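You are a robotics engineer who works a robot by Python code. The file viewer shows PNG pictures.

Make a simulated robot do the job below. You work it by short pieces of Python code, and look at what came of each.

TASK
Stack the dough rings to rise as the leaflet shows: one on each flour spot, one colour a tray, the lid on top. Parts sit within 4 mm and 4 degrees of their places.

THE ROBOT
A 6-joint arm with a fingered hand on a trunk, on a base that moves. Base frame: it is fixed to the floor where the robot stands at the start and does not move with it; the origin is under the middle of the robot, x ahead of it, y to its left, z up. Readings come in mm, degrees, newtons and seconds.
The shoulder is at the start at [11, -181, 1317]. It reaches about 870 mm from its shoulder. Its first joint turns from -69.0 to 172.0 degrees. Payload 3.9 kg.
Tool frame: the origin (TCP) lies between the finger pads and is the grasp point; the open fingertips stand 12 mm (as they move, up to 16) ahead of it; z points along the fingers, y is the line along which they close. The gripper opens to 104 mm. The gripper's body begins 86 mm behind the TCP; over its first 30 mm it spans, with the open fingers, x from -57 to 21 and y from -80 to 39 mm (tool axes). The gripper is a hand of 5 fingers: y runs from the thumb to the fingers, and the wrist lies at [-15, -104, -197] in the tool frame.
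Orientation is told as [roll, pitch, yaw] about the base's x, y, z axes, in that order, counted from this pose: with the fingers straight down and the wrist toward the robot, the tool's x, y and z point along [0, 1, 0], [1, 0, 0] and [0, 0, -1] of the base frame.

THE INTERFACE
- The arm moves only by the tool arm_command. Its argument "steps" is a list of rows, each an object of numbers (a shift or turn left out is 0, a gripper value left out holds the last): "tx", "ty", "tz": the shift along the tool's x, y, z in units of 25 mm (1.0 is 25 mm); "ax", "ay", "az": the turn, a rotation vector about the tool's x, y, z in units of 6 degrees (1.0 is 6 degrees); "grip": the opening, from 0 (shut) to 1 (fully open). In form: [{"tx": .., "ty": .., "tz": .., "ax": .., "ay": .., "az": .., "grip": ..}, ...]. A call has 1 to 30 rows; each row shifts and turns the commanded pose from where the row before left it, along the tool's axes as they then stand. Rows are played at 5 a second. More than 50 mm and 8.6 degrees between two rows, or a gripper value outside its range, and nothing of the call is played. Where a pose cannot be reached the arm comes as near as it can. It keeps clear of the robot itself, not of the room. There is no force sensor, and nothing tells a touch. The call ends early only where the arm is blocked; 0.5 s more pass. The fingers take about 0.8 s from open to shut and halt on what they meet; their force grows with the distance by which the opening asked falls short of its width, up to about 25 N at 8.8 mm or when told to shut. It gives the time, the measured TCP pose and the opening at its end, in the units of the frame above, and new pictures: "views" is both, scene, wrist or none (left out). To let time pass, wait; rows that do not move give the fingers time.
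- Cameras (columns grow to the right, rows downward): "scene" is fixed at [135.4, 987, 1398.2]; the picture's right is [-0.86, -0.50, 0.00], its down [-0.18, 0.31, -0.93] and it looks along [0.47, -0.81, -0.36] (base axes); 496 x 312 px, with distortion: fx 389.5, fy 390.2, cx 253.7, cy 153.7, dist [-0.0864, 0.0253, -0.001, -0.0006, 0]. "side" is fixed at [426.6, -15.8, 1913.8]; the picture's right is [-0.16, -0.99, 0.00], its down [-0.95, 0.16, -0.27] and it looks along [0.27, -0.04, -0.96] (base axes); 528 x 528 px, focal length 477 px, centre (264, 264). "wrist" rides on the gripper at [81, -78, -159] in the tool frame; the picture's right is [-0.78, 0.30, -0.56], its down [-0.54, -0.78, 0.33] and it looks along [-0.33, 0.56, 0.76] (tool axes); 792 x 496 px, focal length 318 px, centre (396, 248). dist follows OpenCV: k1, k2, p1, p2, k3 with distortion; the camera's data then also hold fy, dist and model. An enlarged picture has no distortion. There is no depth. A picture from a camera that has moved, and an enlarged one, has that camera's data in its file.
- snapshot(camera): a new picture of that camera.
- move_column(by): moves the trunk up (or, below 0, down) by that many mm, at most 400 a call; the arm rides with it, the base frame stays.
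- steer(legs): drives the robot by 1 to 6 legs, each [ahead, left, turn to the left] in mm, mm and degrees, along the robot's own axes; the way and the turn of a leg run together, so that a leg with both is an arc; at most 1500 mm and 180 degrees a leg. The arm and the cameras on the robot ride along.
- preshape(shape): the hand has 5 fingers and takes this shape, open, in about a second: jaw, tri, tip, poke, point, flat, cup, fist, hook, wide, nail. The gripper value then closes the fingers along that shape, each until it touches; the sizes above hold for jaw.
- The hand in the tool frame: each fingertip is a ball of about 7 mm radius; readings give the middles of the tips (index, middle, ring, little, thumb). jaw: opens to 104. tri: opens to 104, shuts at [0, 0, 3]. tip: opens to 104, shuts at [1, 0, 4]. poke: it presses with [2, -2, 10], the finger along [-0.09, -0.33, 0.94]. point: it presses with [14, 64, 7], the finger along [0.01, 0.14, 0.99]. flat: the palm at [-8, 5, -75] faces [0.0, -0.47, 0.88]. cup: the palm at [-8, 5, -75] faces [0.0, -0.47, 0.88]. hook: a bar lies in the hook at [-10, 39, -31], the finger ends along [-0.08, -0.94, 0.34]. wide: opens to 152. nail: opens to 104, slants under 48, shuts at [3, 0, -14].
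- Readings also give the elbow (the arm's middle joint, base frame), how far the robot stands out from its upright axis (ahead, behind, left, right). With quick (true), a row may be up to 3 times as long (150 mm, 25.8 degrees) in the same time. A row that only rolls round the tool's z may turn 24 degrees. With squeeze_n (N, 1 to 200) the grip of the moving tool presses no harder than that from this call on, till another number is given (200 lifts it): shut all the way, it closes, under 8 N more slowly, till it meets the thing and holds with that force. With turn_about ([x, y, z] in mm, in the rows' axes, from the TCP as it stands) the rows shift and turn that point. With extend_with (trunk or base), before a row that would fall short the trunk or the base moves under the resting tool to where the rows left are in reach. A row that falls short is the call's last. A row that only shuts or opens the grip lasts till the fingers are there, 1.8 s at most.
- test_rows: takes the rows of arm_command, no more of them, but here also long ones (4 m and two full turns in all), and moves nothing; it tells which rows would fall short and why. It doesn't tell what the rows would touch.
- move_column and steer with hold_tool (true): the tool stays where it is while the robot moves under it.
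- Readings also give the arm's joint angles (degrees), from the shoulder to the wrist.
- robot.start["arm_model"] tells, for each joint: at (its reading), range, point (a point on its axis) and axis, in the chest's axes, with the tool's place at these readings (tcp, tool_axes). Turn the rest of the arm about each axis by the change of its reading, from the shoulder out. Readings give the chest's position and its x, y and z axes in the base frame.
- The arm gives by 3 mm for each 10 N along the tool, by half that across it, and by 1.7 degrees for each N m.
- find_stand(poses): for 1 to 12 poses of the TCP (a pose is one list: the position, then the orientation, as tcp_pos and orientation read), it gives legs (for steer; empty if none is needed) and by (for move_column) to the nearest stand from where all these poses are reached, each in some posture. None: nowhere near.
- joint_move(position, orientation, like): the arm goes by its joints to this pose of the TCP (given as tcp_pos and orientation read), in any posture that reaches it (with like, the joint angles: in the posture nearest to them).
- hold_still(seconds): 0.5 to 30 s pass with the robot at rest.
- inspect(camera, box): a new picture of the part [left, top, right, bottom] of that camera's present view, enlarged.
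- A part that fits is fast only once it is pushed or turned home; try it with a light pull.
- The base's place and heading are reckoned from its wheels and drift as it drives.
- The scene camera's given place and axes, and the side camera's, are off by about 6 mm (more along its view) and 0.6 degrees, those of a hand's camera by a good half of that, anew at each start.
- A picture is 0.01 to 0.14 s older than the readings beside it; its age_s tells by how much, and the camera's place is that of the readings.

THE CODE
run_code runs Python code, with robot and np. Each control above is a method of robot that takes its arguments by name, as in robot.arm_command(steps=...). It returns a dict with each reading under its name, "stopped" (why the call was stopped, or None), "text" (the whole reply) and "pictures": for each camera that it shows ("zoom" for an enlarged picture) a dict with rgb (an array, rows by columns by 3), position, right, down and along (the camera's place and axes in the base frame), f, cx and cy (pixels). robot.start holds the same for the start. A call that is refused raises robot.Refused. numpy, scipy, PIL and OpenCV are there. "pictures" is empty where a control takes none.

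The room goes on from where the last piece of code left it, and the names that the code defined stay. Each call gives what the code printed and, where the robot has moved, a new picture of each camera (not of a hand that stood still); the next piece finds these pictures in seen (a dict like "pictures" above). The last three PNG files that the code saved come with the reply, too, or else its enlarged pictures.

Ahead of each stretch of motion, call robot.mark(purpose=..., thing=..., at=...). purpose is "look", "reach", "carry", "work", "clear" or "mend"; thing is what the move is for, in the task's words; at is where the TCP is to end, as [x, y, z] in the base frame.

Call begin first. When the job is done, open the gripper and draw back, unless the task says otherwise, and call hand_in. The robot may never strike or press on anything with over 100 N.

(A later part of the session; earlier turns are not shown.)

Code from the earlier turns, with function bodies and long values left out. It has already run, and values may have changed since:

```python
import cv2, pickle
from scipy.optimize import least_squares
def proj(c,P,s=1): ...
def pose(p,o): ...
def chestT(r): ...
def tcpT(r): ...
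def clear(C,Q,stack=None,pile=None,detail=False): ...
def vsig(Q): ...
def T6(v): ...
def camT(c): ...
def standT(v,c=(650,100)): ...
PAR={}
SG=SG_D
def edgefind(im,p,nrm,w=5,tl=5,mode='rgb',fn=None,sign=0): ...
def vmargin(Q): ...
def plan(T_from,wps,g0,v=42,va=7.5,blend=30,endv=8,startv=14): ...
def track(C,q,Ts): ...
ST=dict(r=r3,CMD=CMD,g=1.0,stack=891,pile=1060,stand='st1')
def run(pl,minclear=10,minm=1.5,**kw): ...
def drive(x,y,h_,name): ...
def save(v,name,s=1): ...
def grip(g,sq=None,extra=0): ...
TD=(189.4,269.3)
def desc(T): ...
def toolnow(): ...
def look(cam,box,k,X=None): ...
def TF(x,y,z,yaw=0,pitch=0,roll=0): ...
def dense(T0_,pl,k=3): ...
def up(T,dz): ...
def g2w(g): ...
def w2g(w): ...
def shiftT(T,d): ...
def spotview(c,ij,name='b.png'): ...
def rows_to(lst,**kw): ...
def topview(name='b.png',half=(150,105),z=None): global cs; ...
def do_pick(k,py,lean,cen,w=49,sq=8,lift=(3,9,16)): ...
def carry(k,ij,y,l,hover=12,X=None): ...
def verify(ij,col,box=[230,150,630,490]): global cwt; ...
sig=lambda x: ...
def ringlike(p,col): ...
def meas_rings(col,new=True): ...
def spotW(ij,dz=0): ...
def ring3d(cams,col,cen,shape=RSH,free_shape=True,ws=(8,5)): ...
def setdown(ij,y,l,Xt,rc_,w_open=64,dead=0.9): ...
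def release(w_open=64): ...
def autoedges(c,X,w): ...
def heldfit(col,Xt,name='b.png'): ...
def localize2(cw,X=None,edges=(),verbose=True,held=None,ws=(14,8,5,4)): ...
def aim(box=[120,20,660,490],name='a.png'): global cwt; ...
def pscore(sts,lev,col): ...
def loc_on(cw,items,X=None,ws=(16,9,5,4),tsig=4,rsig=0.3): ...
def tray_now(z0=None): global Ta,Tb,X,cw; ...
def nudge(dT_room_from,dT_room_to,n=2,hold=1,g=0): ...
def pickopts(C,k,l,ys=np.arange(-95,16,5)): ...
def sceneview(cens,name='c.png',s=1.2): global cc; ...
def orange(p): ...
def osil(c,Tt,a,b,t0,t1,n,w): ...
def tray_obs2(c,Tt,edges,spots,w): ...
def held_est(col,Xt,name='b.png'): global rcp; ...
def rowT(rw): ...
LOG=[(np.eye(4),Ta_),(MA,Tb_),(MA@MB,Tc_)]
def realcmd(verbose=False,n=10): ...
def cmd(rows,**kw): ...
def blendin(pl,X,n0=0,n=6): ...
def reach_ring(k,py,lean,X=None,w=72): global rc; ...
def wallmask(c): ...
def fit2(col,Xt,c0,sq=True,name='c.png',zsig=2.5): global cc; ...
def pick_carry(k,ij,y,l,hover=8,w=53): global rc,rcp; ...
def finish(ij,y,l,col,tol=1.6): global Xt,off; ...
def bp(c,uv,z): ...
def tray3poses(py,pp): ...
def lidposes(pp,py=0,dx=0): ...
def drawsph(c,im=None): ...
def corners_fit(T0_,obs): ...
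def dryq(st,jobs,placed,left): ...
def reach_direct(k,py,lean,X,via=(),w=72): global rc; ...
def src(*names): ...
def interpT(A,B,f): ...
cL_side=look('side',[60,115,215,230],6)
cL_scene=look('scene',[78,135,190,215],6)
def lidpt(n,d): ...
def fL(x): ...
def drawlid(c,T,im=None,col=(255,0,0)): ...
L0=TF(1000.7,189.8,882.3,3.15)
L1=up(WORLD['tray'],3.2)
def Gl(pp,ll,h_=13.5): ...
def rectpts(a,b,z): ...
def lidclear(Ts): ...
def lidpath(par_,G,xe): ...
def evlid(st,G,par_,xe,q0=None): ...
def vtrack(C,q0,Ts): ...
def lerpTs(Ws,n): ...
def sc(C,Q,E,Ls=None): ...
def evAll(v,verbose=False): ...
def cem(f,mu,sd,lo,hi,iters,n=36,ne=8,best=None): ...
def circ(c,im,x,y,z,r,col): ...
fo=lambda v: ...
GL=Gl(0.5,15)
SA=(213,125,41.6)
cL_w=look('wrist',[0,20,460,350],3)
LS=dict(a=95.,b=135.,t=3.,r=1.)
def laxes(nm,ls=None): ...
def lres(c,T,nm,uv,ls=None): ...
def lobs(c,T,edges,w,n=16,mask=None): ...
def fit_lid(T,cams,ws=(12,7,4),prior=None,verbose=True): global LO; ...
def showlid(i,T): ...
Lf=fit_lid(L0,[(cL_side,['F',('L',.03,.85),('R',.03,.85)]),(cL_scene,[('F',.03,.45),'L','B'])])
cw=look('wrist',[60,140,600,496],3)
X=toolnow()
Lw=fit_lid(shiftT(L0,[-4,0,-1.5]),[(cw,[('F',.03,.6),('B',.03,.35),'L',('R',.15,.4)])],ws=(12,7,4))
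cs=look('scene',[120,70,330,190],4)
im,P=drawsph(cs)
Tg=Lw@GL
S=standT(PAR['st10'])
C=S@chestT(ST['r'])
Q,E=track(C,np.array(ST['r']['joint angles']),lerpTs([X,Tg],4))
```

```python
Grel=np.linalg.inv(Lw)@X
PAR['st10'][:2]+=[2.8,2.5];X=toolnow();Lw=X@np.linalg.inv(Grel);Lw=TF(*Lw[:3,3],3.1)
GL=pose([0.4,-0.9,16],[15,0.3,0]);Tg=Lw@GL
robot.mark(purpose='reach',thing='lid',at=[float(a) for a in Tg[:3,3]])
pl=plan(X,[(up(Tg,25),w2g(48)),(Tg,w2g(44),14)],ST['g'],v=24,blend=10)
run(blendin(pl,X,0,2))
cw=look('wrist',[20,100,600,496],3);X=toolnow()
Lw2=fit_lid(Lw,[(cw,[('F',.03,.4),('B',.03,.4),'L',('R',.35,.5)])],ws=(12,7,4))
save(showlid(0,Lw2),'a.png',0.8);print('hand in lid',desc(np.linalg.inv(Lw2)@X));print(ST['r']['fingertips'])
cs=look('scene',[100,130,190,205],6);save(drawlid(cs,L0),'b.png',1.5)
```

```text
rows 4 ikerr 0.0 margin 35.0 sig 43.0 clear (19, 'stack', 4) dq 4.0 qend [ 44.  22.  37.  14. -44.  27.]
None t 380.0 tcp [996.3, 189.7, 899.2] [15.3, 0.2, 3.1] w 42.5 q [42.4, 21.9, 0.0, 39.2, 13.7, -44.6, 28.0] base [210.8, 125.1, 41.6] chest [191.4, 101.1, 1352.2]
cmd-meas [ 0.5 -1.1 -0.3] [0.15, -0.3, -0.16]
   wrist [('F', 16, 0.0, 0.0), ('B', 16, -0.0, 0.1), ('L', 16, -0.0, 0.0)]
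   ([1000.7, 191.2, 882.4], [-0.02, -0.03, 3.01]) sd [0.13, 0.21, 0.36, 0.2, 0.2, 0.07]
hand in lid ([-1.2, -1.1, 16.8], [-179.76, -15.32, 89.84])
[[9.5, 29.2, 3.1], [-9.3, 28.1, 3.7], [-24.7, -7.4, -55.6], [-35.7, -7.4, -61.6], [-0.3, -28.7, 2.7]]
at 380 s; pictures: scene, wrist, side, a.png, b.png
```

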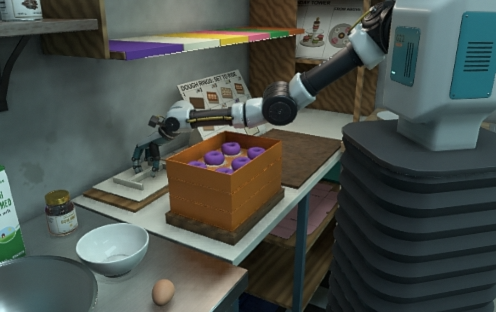

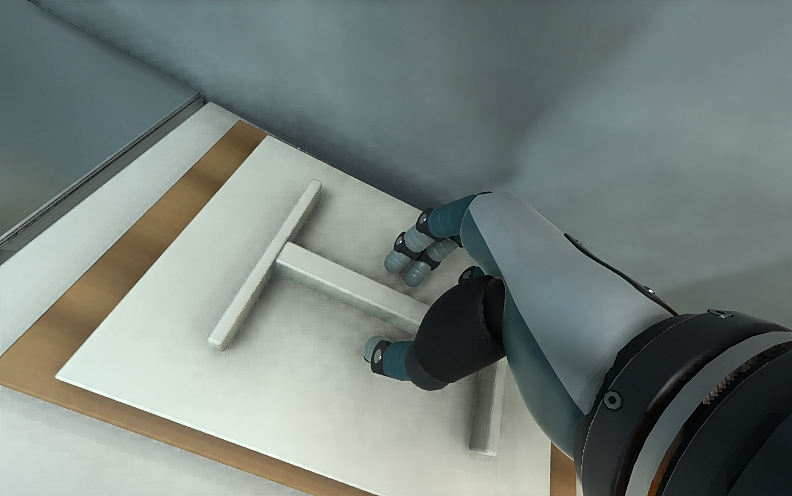

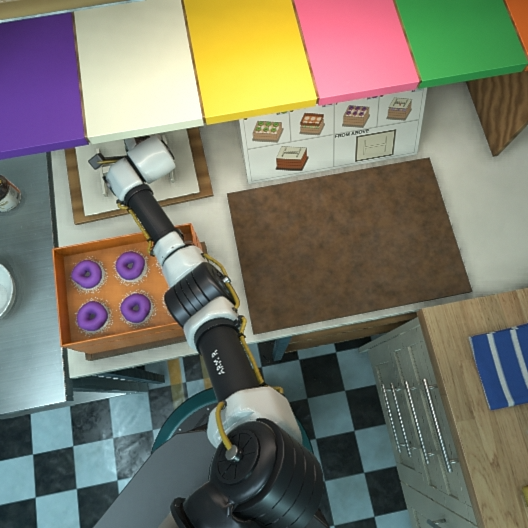

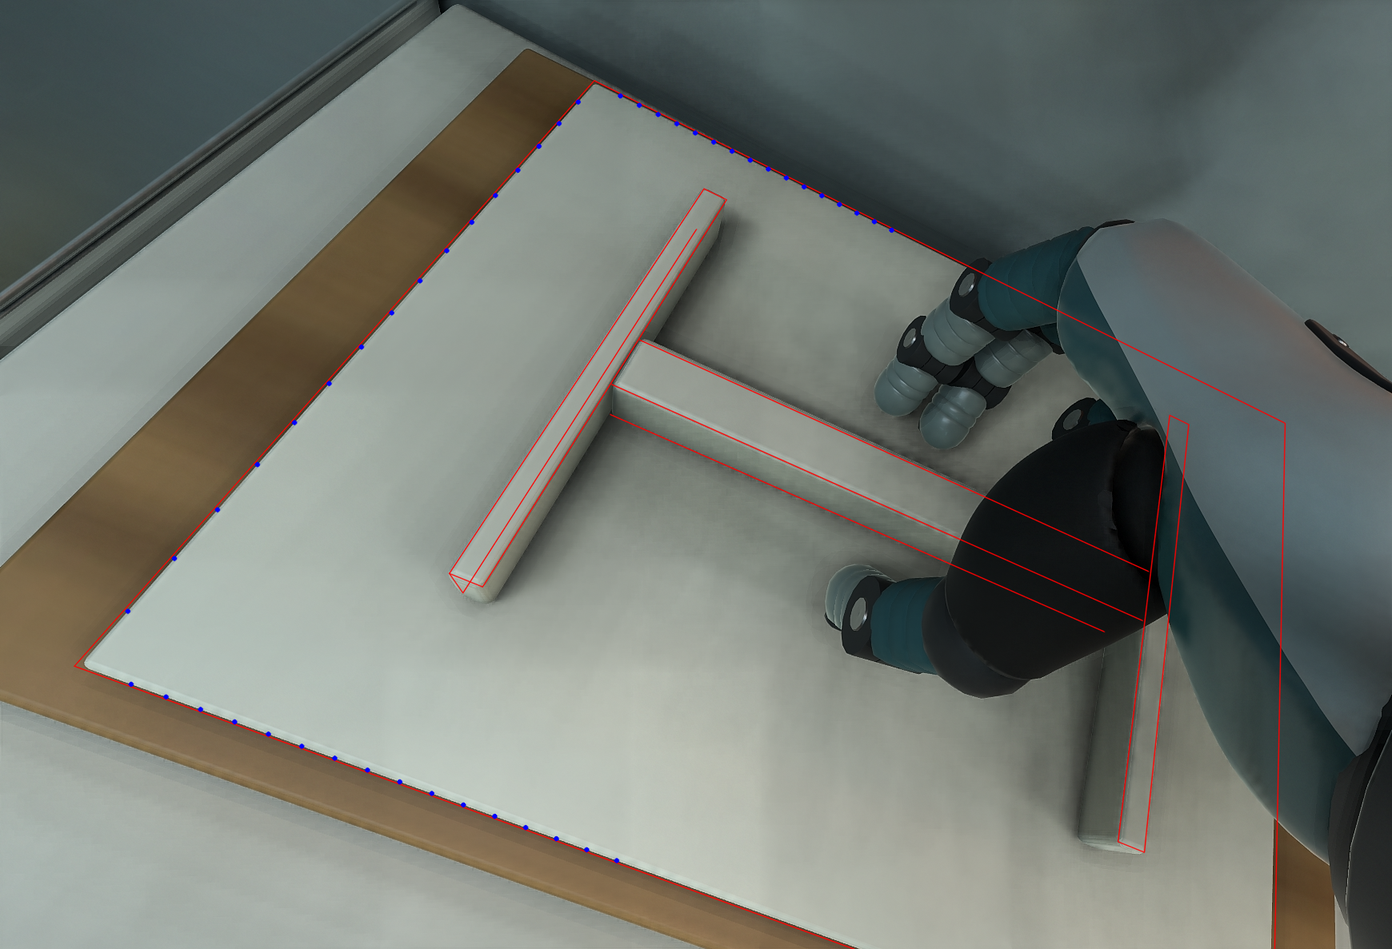

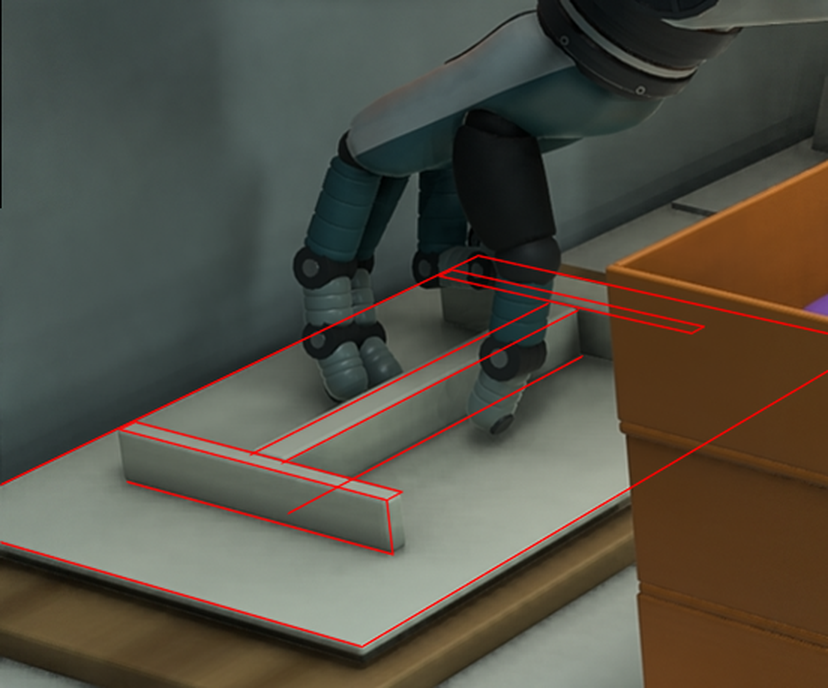

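```python
nudge(X,shiftT(X,[1.2,0,-2.6]),1,1,w2g(28))
grip(0,200)
cw=look('wrist',[20,100,600,496],3);X=toolnow()
Lw2=fit_lid(Lw2,[(cw,[('F',.03,.4),('B',.03,.4),'L',('R',.35,.5)])],ws=(16,10,6,4))
save(showlid(0,Lw2),'a.png',0.8);print('hand in lid',desc(np.linalg.inv(Lw2)@X))
cs=look('scene',[100,130,190,205],6);save(drawlid(cs,L0),'b.png',1.5)
```

```text
rows 2 ikerr 0.0 margin 31.0 sig 36.0 clear (21, 'stack', 4) dq 7.0 qend [ 46.  22.  33.  14. -41.  26.]
None t 381.0 tcp [998.0, 188.7, 895.4] [15.3, 0.3, 3.1] w 26.9 q [43.8, 21.7, 0.0, 36.3, 13.7, -43.1, 27.2] base [210.8, 125.1, 41.6] chest [191.3, 101.1, 1352.2]
cmd-meas [-0.  -0.1  0.9] [0.05, -0.3, -0.18]
None t 382.6 tcp [997.9, 188.6, 895.7] [15.3, 0.2, 3.1] w 12.6 q [43.7, 21.7, 0.0, 36.5, 13.7, -43.1, 27.2] base [210.8, 125.1, 41.6] chest [191.0, 101.1, 1352.2]
[[8.0, 12.3, 3.6], [-8.5, 13.0, 3.0], [-25.7, -7.6, -60.8], [-35.6, -7.5, -67.1], [0.2, -11.8, 1.9]]
   wrist [('F', 16, -0.0, 0.0), ('B', 16, 0.0, 0.1), ('L', 16, 0.0, 0.0)]
   ([1001.6, 189.7, 882.0], [-0.04, 0.01, 2.98]) sd [0.13, 0.2, 0.35, 0.19, 0.19, 0.07]
hand in lid ([-0.5, -0.7, 13.7], [-179.81, -15.34, 89.88])
at 383 s; pictures: scene, wrist, side, a.png, b.png
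```

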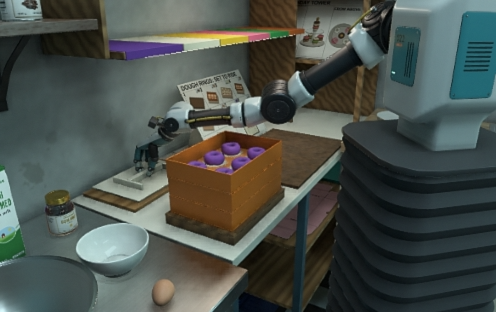

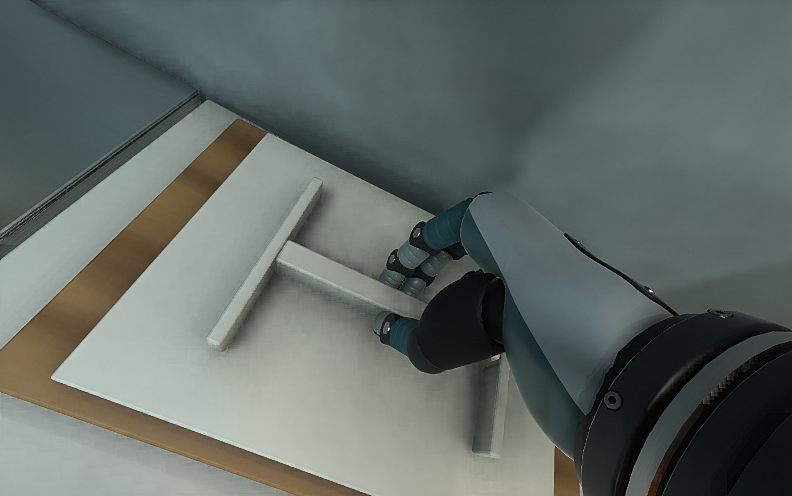

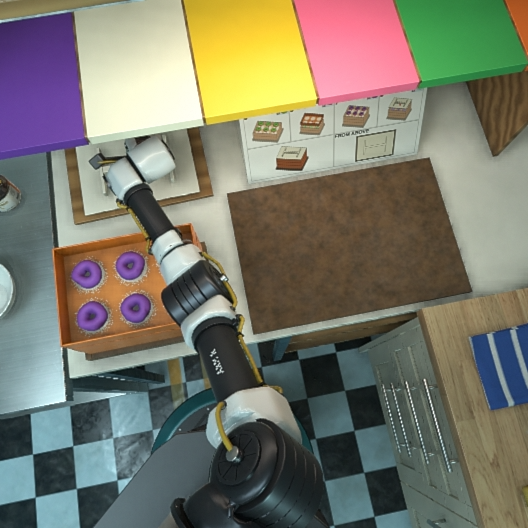

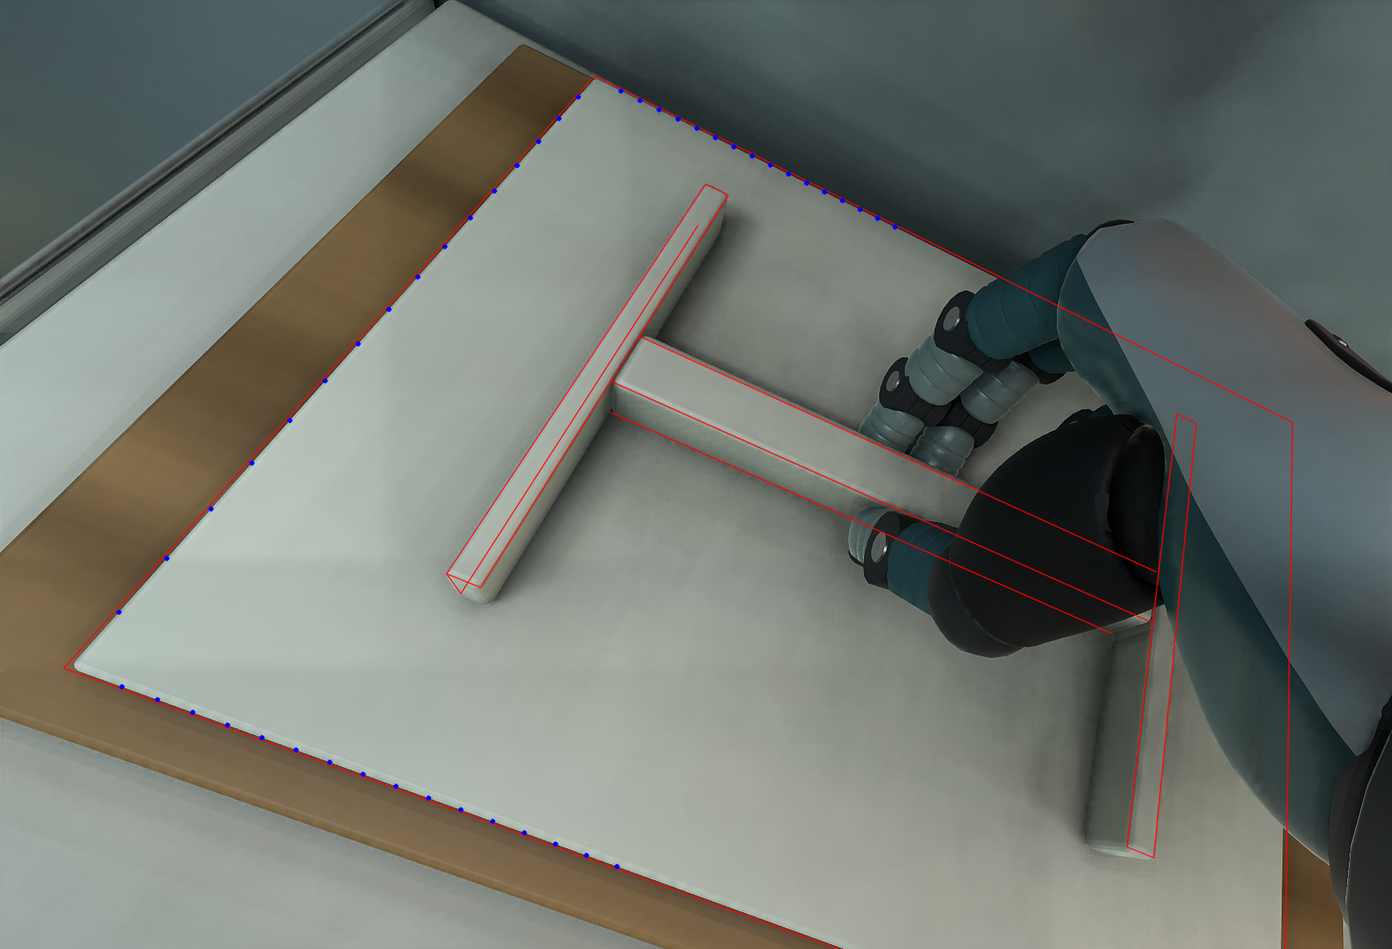

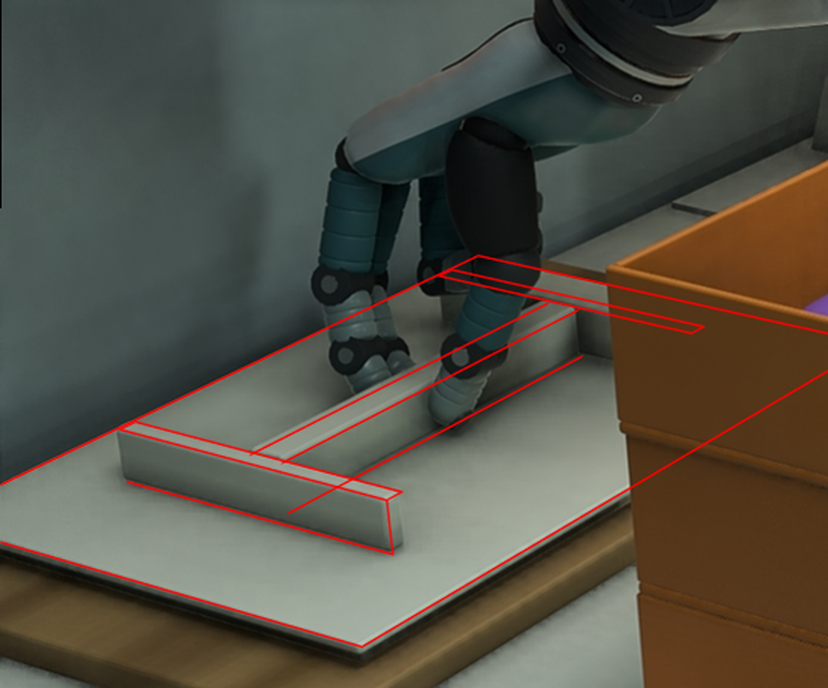

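```python
INH=np.linalg.inv(X)@Lw2;INH0=INH.copy()
robot.mark(purpose='carry',thing='lid onto the top tray',at=[float(a) for a in (L1@np.linalg.inv(INH))[:3,3]])
A_=ST['CMD'];pl=plan(A_,[(shiftT(A_,[-1,0,16]),0,12),(shiftT(A_,[-5,0,66]),0)],0,v=22,blend=8)
run(pl)
def lid_inhand(show_='a.png',ws=(22,14,8,4),edges=[('F',.03,.4),('B',.03,.4),'L']):
    global cw,X,INH
    cw=look('wrist',[20,100,600,496],3);X=toolnow();T=fit_lid(X@INH,[(cw,edges)],ws=ws)
    if show_:save(showlid(0,T),show_,0.8)
    print('hand in lid',desc(np.linalg.inv(T)@X));return T
T=lid_inhand()
cs=look('scene',[78,110,190,205],5);save(drawlid(cs,T),'b.png',1.5)
```

```text
rows 5 ikerr 0.0 margin 35.0 sig 44.0 clear (24, 'stack', 3) dq 6.0 qend [ 40.  24.  54.  14. -57.  30.]
None t 384.0 tcp [992.6, 187.4, 960.5] [15.2, 0.3, 3.1] w 10.6 q [39.2, 24.2, 0.0, 55.6, 14.1, -57.8, 31.3] base [210.8, 125.1, 41.6] chest [191.6, 101.1, 1352.2]
cmd-meas [0.4 1.2 1.8] [0.05, -0.2, -0.18]
   wrist [('F', 16, 0.0, 0.1), ('B', 16, -0.0, 0.1), ('L', 12, 0.0, 0.1)]
   ([995.4, 188.9, 945.9], [1.75, 1.21, 4.26]) sd [0.13, 0.21, 0.4, 0.19, 0.23, 0.07]
hand in lid ([-0.0, -0.7, 14.6], [179.02, -13.48, 88.9])
at 384 s; pictures: scene, wrist, side, a.png, b.png
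```

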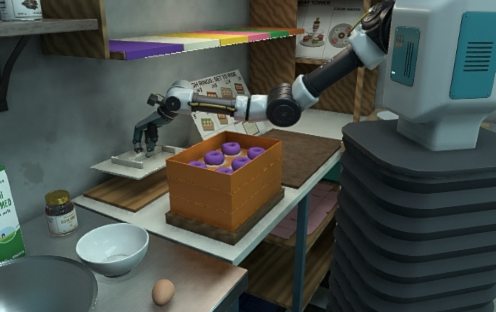

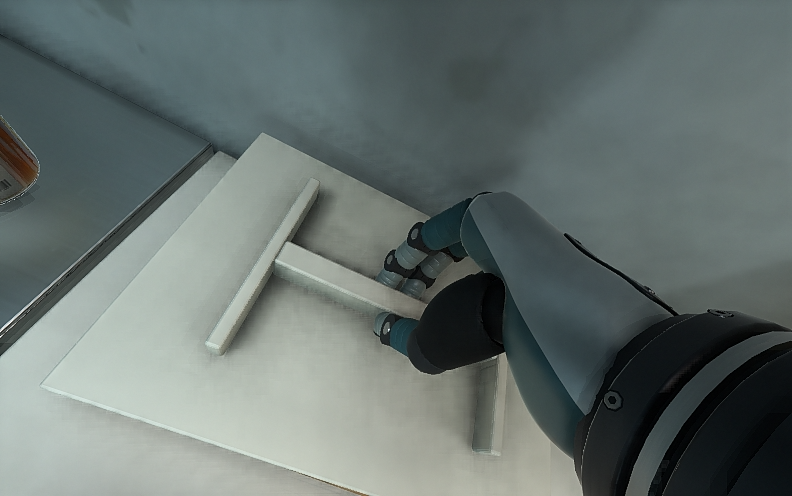

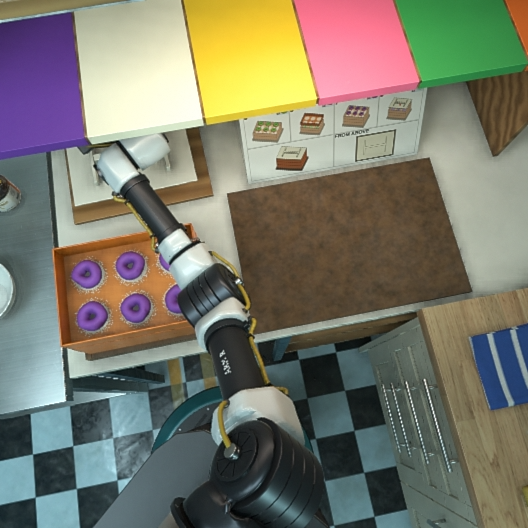

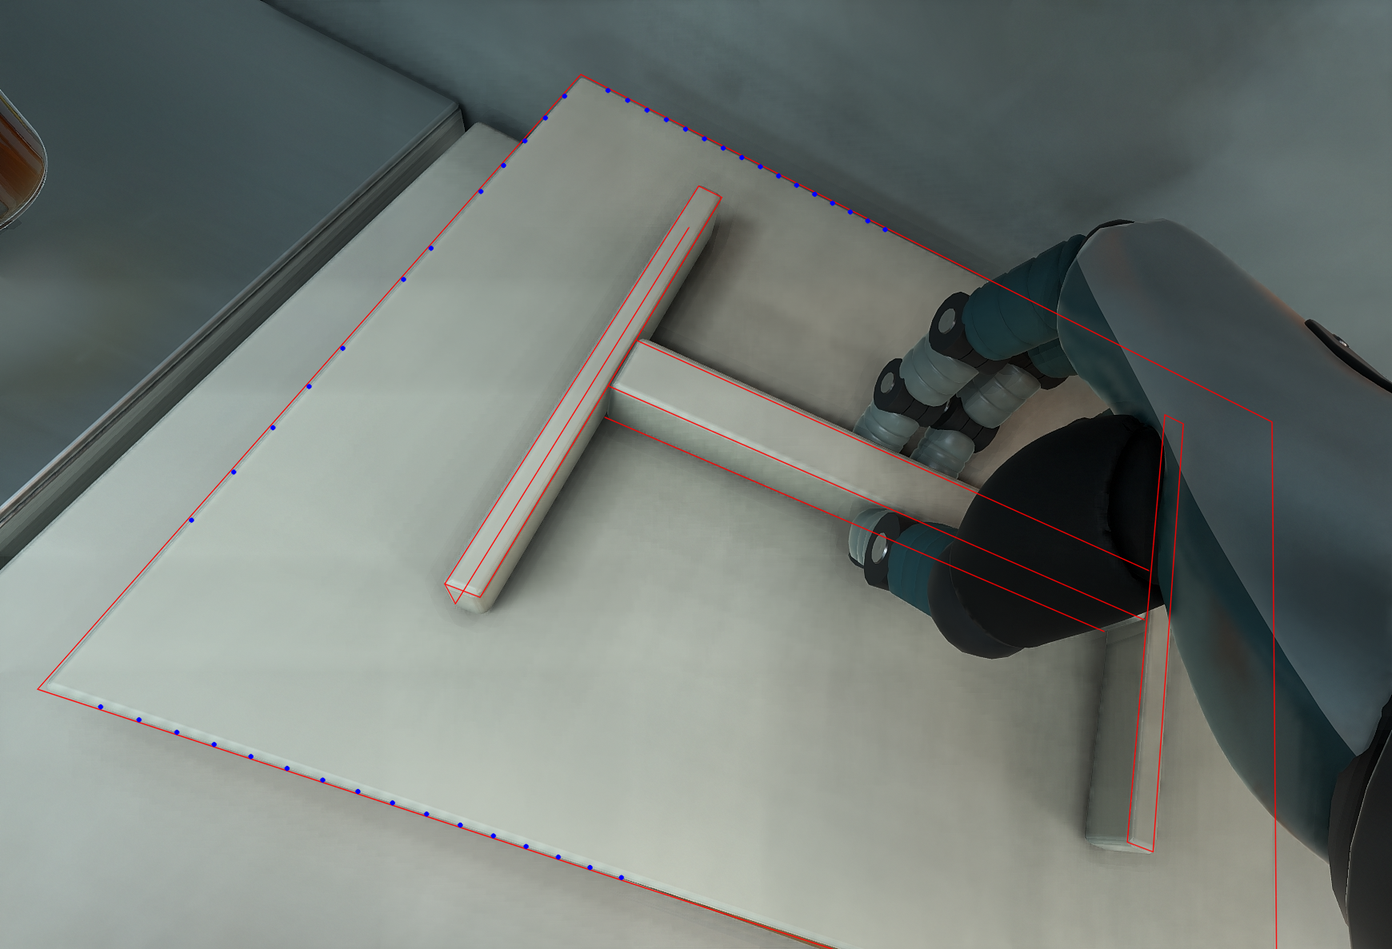

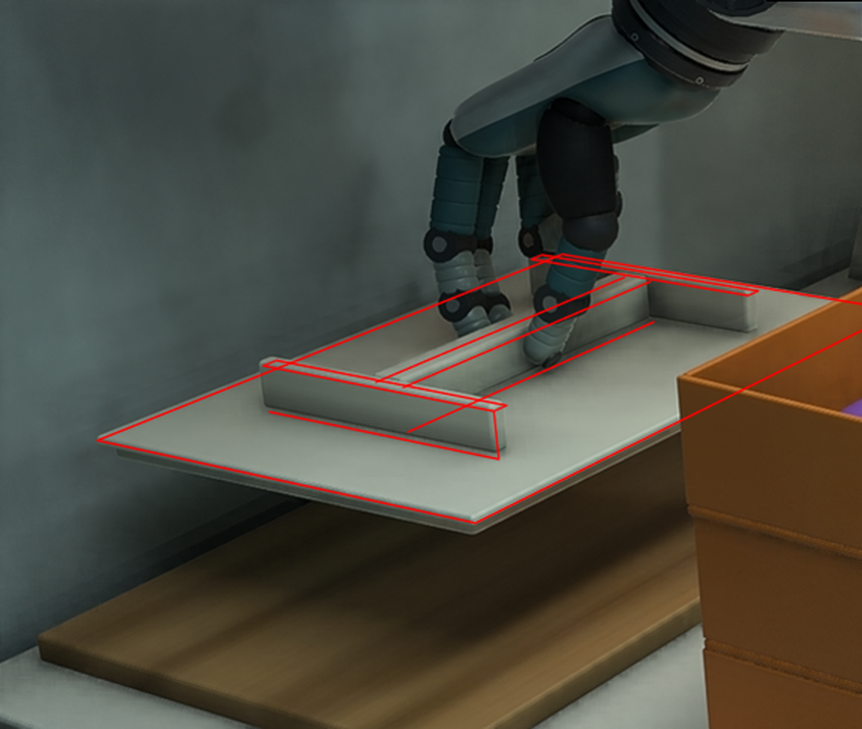

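```python
cs=look('side',[60,115,215,230],5);cc=look('scene',[78,110,190,205],6)
Tf=fit_lid(T,[(cc,[('F',.03,.4),'L',('B',.03,.3)]),(cs,[('F',.03,.4),('F',.8,.97),('L',.03,.6),('R',.03,.6)])],ws=(10,6,4))
save(showlid(0,Tf),'a.png',1.3);save(showlid(1,Tf),'b.png',1.3)
INH=np.linalg.inv(X)@T;Gi=np.linalg.inv(INH)
def evB(dxy,wp,verbose=True):
    S=standT(PAR['st10']);C=shiftT(S@chestT(ST['r']),[*dxy,0]);Lb=shiftT(T,[*dxy,0]);x2,z2,t2,x3,z3,t3,x4,z4,t4=wp
    Ws=[TF(x2,198,z2,2.5,t2),TF(x3,197,z3,2.0,t3),TF(x4,196,z4,1.6,t4),up(L1,24)]
    pl=plan(Lb@Gi,[(W@Gi,0) for W in Ws[:-1]]+[(Ws[-1]@Gi,0,20)],0,v=28,va=3.5,blend=[30,25,30]);D=dense(Lb@Gi,pl,2)
    Q,E=vtrack(C,ST['r']['joint angles'],D);s,d=sc(C,Q,E);lc=lidclear([Lb]+[D_@INH for D_ in D]);d['lc']=lc[:-6].min(0).round().tolist();d['k']=int(lc[:-6,0].argmin());d['n']=len(pl)
    if verbose:print(round(s,1),d)
    return min(s,lc[:-6,0].min()/1.3),pl
for dxy in [(-98,15),(-102,15),(-98,0),(-98,25)]:
    evB(dxy,[894,1050,-12,880,1098,-17,780,1088,-6])
```

```text
scene [('F', 16, 0.3, 0.4), ('L', 14, -2.2, 2.2), ('B', 16, -0.1, 0.2)]
   side [('F', 13, -0.2, 0.2), ('F', 16, -0.1, 0.1), ('L', 16, -0.1, 0.2), ('R', 16, -0.3, 0.3)]
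   ([996.9, 188.7, 947.0], [2.24, 1.17, 4.61]) sd [0.25, 0.1, 0.38, 0.25, 0.07, 0.13]
14.7 {'m': 15, 'sg': 55, 'c': (2, 30, 'stack', 3), 'lc': [19.0, 111.0, 44.0], 'k': 13, 'n': 16}
15.1 {'m': 15, 'sg': 56, 'c': (1, 30, 'stack', 3), 'lc': [18.0, 115.0, 44.0], 'k': 0, 'n': 16}
14.2 {'m': 14, 'sg': 61, 'c': (2, 30, 'stack', 3), 'lc': [19.0, 111.0, 57.0], 'k': 13, 'n': 16}
15.4 {'m': 15, 'sg': 51, 'c': (2, 29, 'stack', 3), 'lc': [19.0, 111.0, 34.0], 'k': 13, 'n': 16}
at 384 s; pictures: a.png, b.png
```

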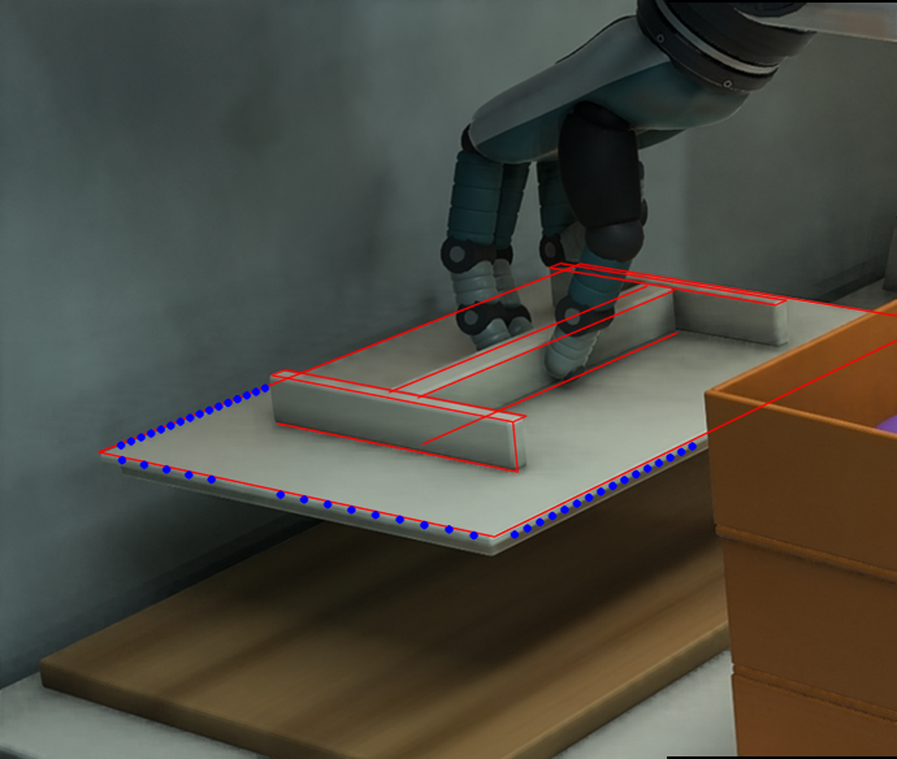

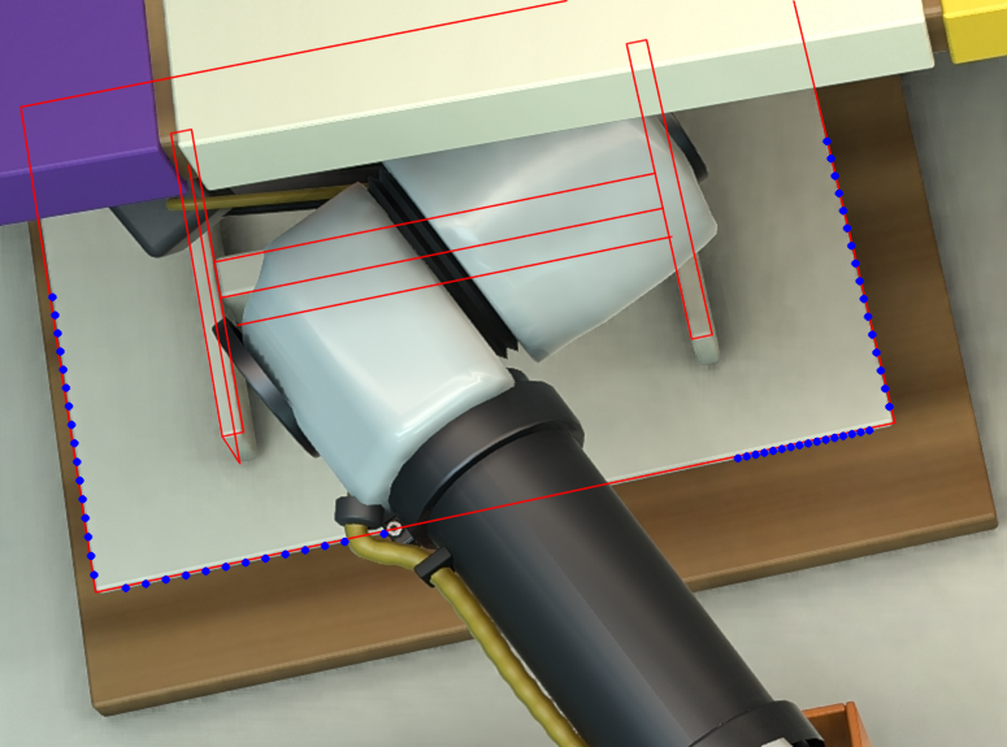

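```python
robot.mark(purpose='carry',thing='lid onto the top tray',at=[float(a) for a in (L1@Gi)[:3,3]])
r0=ST['r'];bx,by,bh=r0['robot x, y, heading'];drive(bx-99,by+10,bh,'st11')
LOG[:]=[(np.eye(4),tcpT(ST['r']))];ST['CMD']=up(tcpT(ST['r']),1.0)
T=lid_inhand(edges=[('F',.03,.4),('B',.03,.4),('L',.03,.97)])
cs=look('side',[45,140,225,270],5);cc=look('scene',[90,110,200,205],6)
Tf=fit_lid(T,[(cc,[('L',.45,.97),('B',.03,.3)]),(cs,[('B',.03,.3),('B',.75,.97),('L',.2,.97),('R',.2,.97)])],ws=(16,10,6,4))
save(showlid(0,Tf),'b.png',1.3);save(showlid(1,Tf),'c.png',1.3)
```

```text
None t 385.9 tcp [898.5, 197.3, 960.5] [15.3, 0.3, 3.1] w 10.6 q [39.2, 24.3, 0.0, 55.5, 14.2, -57.7, 31.2] base [116.6, 134.3, 41.7] chest [96.8, 111.2, 1351.8]
cmd-meas [0.1 1.9 1.8]
   wrist [('F', 15, -0.0, 0.1), ('B', 16, 0.0, 0.1), ('L', 10, 0.0, 0.3)]
   ([901.4, 198.9, 946.3], [1.95, 1.53, 4.35]) sd [0.14, 0.22, 0.41, 0.2, 0.24, 0.07]
hand in lid ([-0.2, -0.4, 14.2], [178.68, -13.39, 88.9])
   scene [('L', 16, -0.4, 0.6), ('B', 16, -0.3, 0.3)]
   side [('B', 16, 0.1, 0.2), ('B', 16, 0.0, 0.0), ('L', 16, -0.4, 0.4), ('R', 16, -1.5, 1.6)]
   ([899.5, 198.5, 948.1], [2.34, 1.71, 4.77]) sd [0.33, 0.13, 0.57, 0.24, 0.2, 0.15]
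at 386 s; pictures: scene, wrist, side, a.png, b.png, c.png
```

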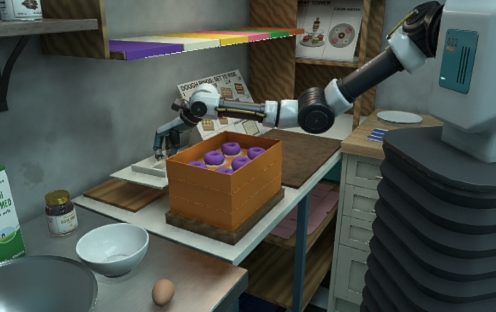

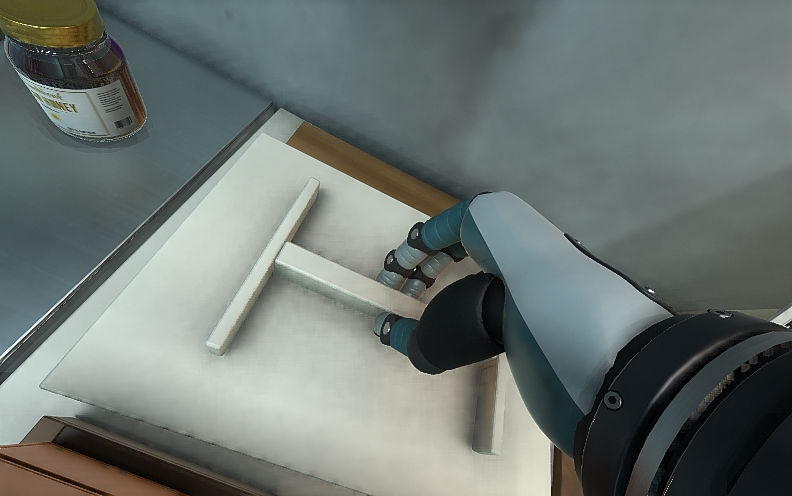

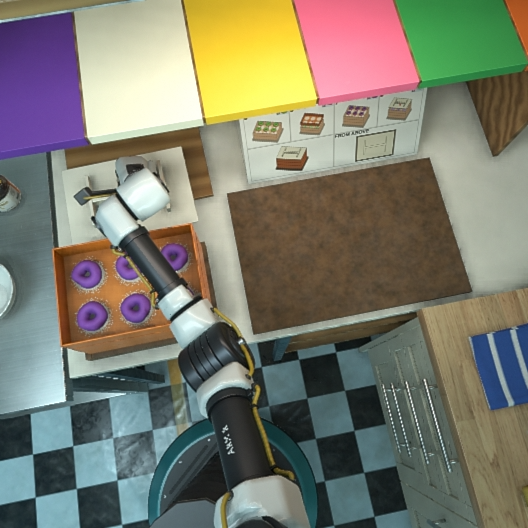

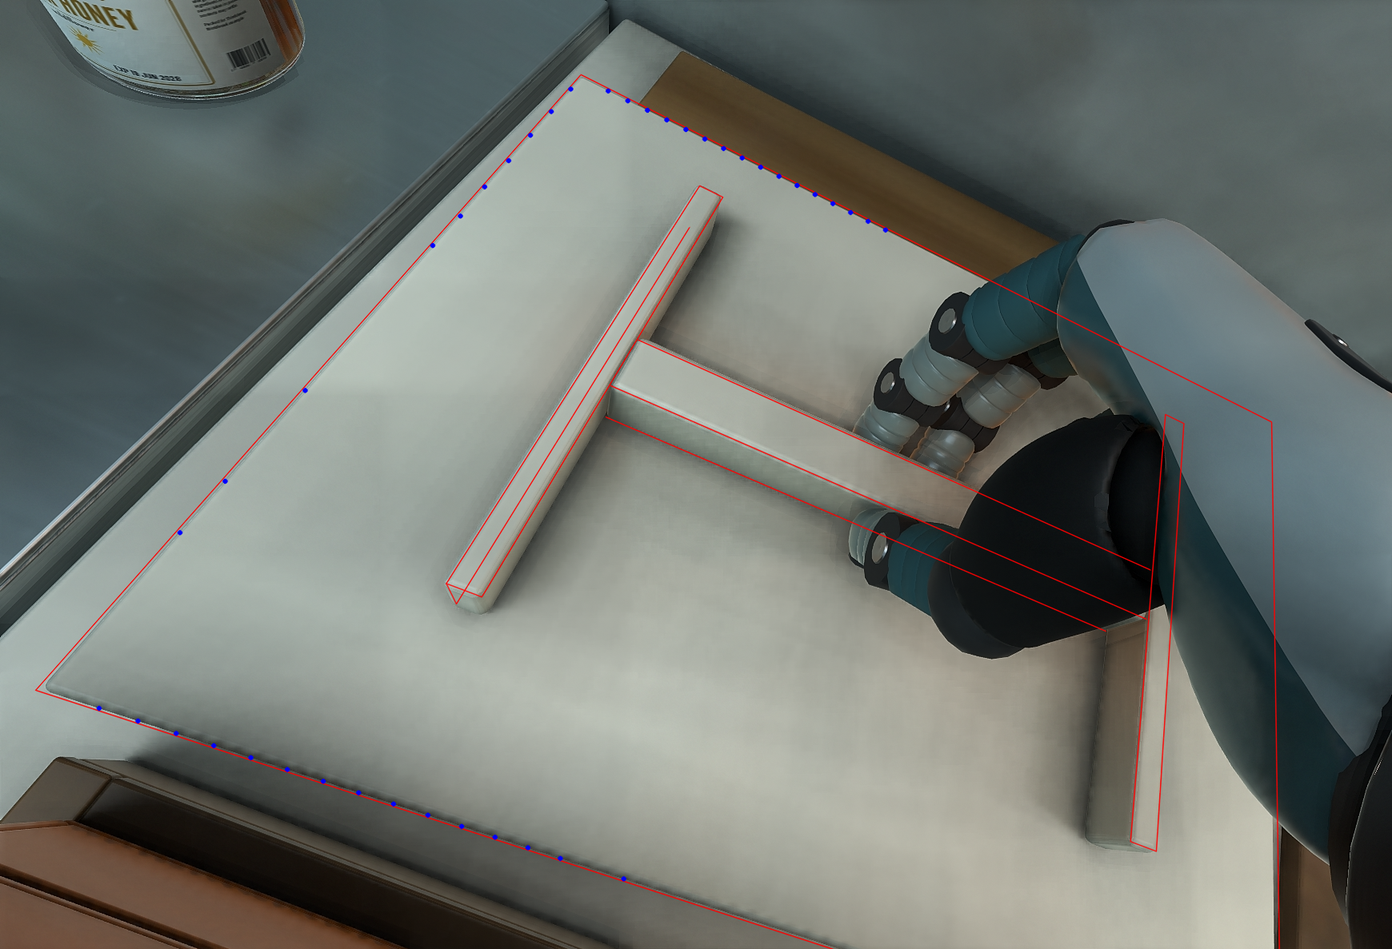

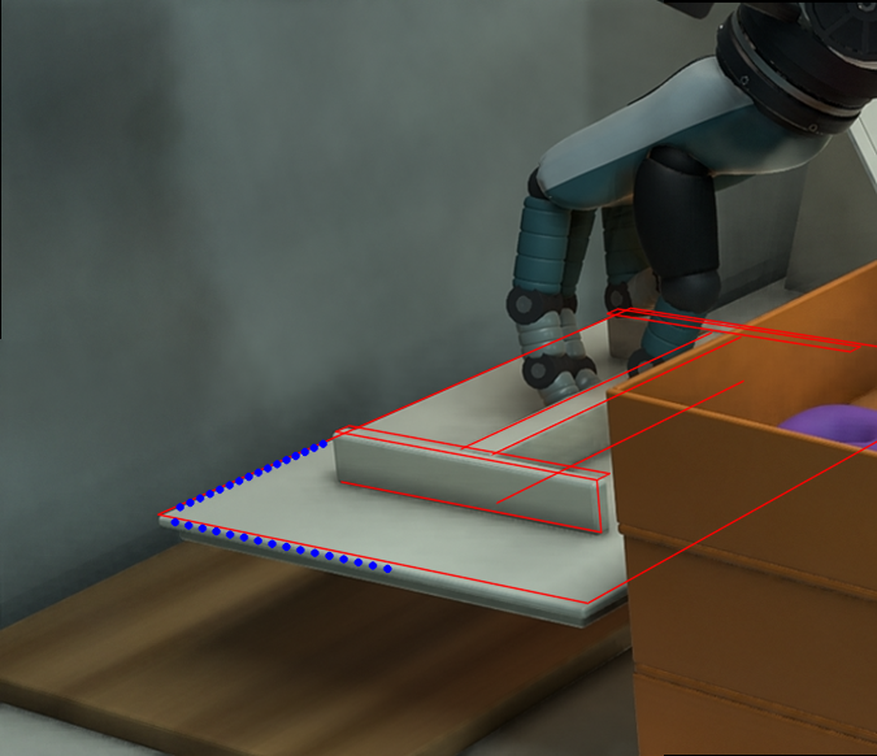

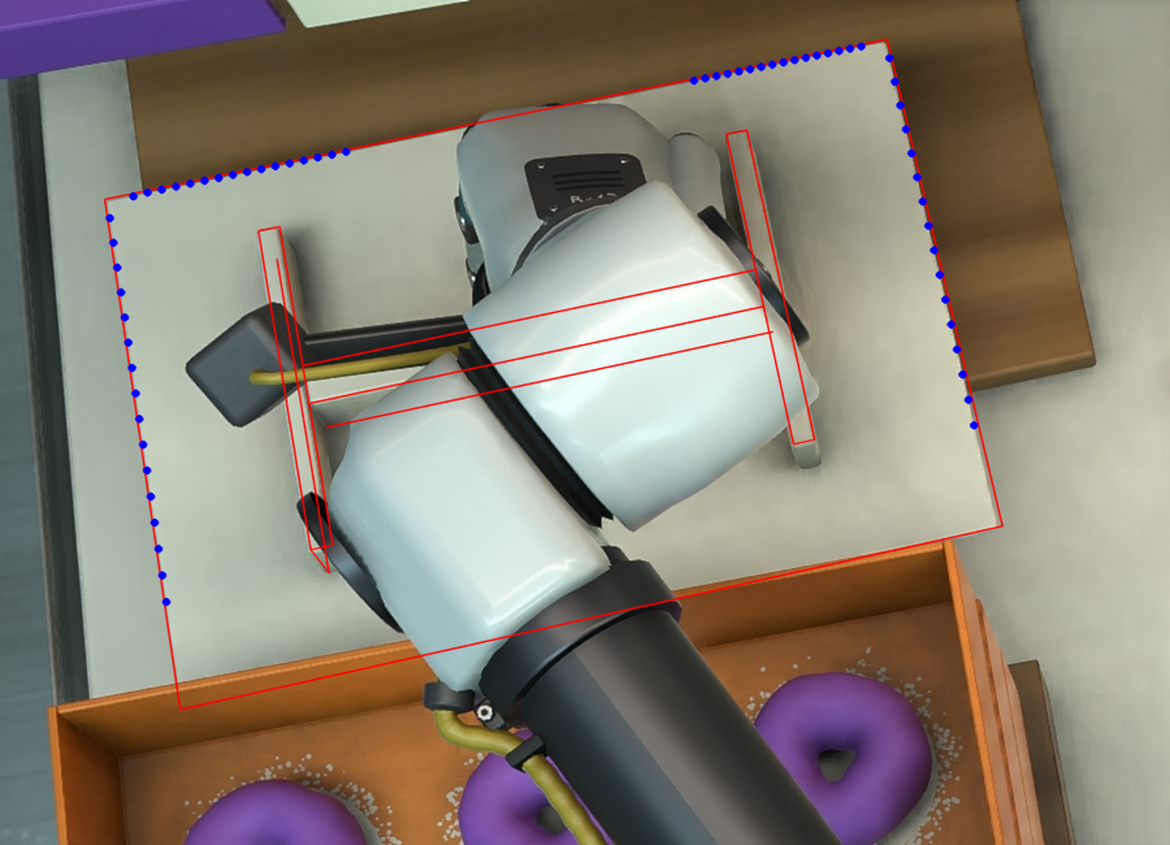

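```python
PAR['st11'][:2]+=[-1.8,0];INH=np.linalg.inv(X)@T;Gi=np.linalg.inv(INH);X=toolnow();T=X@INH;print(desc(T))
def evB(wp,verbose=False):
    C=standT(PAR['st11'])@chestT(ST['r']);x2,z2,t2,x3,z3,t3,x4,z4,t4=wp
    Ws=[TF(x2,198,z2,2.5,t2),TF(x3,197,z3,2.0,t3),TF(x4,196.7,z4,1.6,t4),up(L1,22)]
    pl=plan(X,[(W@Gi,0) for W in Ws[:-1]]+[(Ws[-1]@Gi,0,22)],0,v=28,va=3.5,blend=[30,25,30]);D=[p[0] for p in pl]
    Q,E=vtrack(C,ST['r']['joint angles'],D);s,d=sc(C,Q,E);Ls=[D_@INH for D_ in dense(X,pl,2)];lc=lidclear(Ls);m=np.array([L[0,3]>720 for L in Ls]);d['lc']=lc[m,0].round().tolist();d['n']=len(pl)
    c=clear(C,Q,1041,883)
    if verbose:print(round(s,1),d,c.round());return pl
    return min(vmargin(Q).min()*2,c.min()*1.0,lc[m,0].min()*1.1)+0.15*t3-0.2*len(pl)
lo=np.array([885,990,-15,860,1075,-22,740,1070,-12]);hi=np.array([910,1070,0,900,1120,-8,810,1105,0])
best,mu,sd=cem(evB,[896,1050,-12,882,1100,-17,770,1090,-5],[4,15,3,6,6,2,15,6,2],lo,hi,8,n=24,ne=6);print(best[0],best[1].round(1));pl=evB(best[1],True)
```

```text
([899.6, 198.9, 946.3], [1.95, 1.53, 4.35])
22.303264107711154 [ 910.  1052.2  -10.6  884.4 1099.5  -13.7  767.8 1091.2   -2.4]
14.9 {'m': 15, 'sg': 58, 'c': (5, 27, 'awn', 5), 'lc': [25.0, 26.0, 28.0, 30.0, 32.0, 34.0, 35.0, 37.0, 33.0, 32.0, 29.0, 30.0, 26.0, 29.0, 30.0, 31.0, 32.0, 34.0, 34.0, 35.0, 33.0, 32.0, 29.0, 27.0], 'n': 15} [32. 36. 40. 32. 29. 27. 35. 51. 56. 59. 61. 66. 73. 83. 87.]
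at 386 s; pictures: none, as the robot has not moved
```

```python
robot.mark(purpose='carry',thing='lid onto the top tray',at=[float(a) for a in (L1@Gi)[:3,3]])
run(blendin(pl,X,0,4),minclear=20)
T=lid_inhand(edges=[('F',.03,.4),('B',.03,.4),('L',.03,.97)])
cs=look('side',[40,205,225,368],5);cc=look('scene',[155,105,300,235],6)
save(drawlid(cs,T),'b.png',1.3);save(drawlid(cc,T),'c.png',1.3)
```

```text
rows 15 ikerr 0.0 margin 15.0 sig 58.0 clear (28, 'awn', 5) dq 7.0 qend [  13.   19.  124.    2. -100.   49.]
None t 389.3 tcp [676.1, 192.1, 1081.1] [13.3, -1.2, 0.3] w 10.3 q [13.3, 18.3, 0.0, 124.2, 0.8, -100.9, 48.0] base [116.9, 134.3, 41.7] chest [96.7, 111.1, 1352.2]
cmd-meas [ 0.8  2.7 -1.6] [-0.07, 0.09, -0.06]
   wrist [('F', 15, -0.0, 0.0), ('B', 16, 0.0, 0.1), ('L', 16, 0.0, 0.1)]
   ([677.4, 194.4, 1066.8], [-1.14, -0.5, 0.35]) sd [0.14, 0.22, 0.37, 0.2, 0.21, 0.08]
hand in lid ([0.2, -1.2, 14.2], [179.28, -14.44, 89.92])
at 389 s; pictures: scene, wrist, side, a.png, b.png, c.png
```

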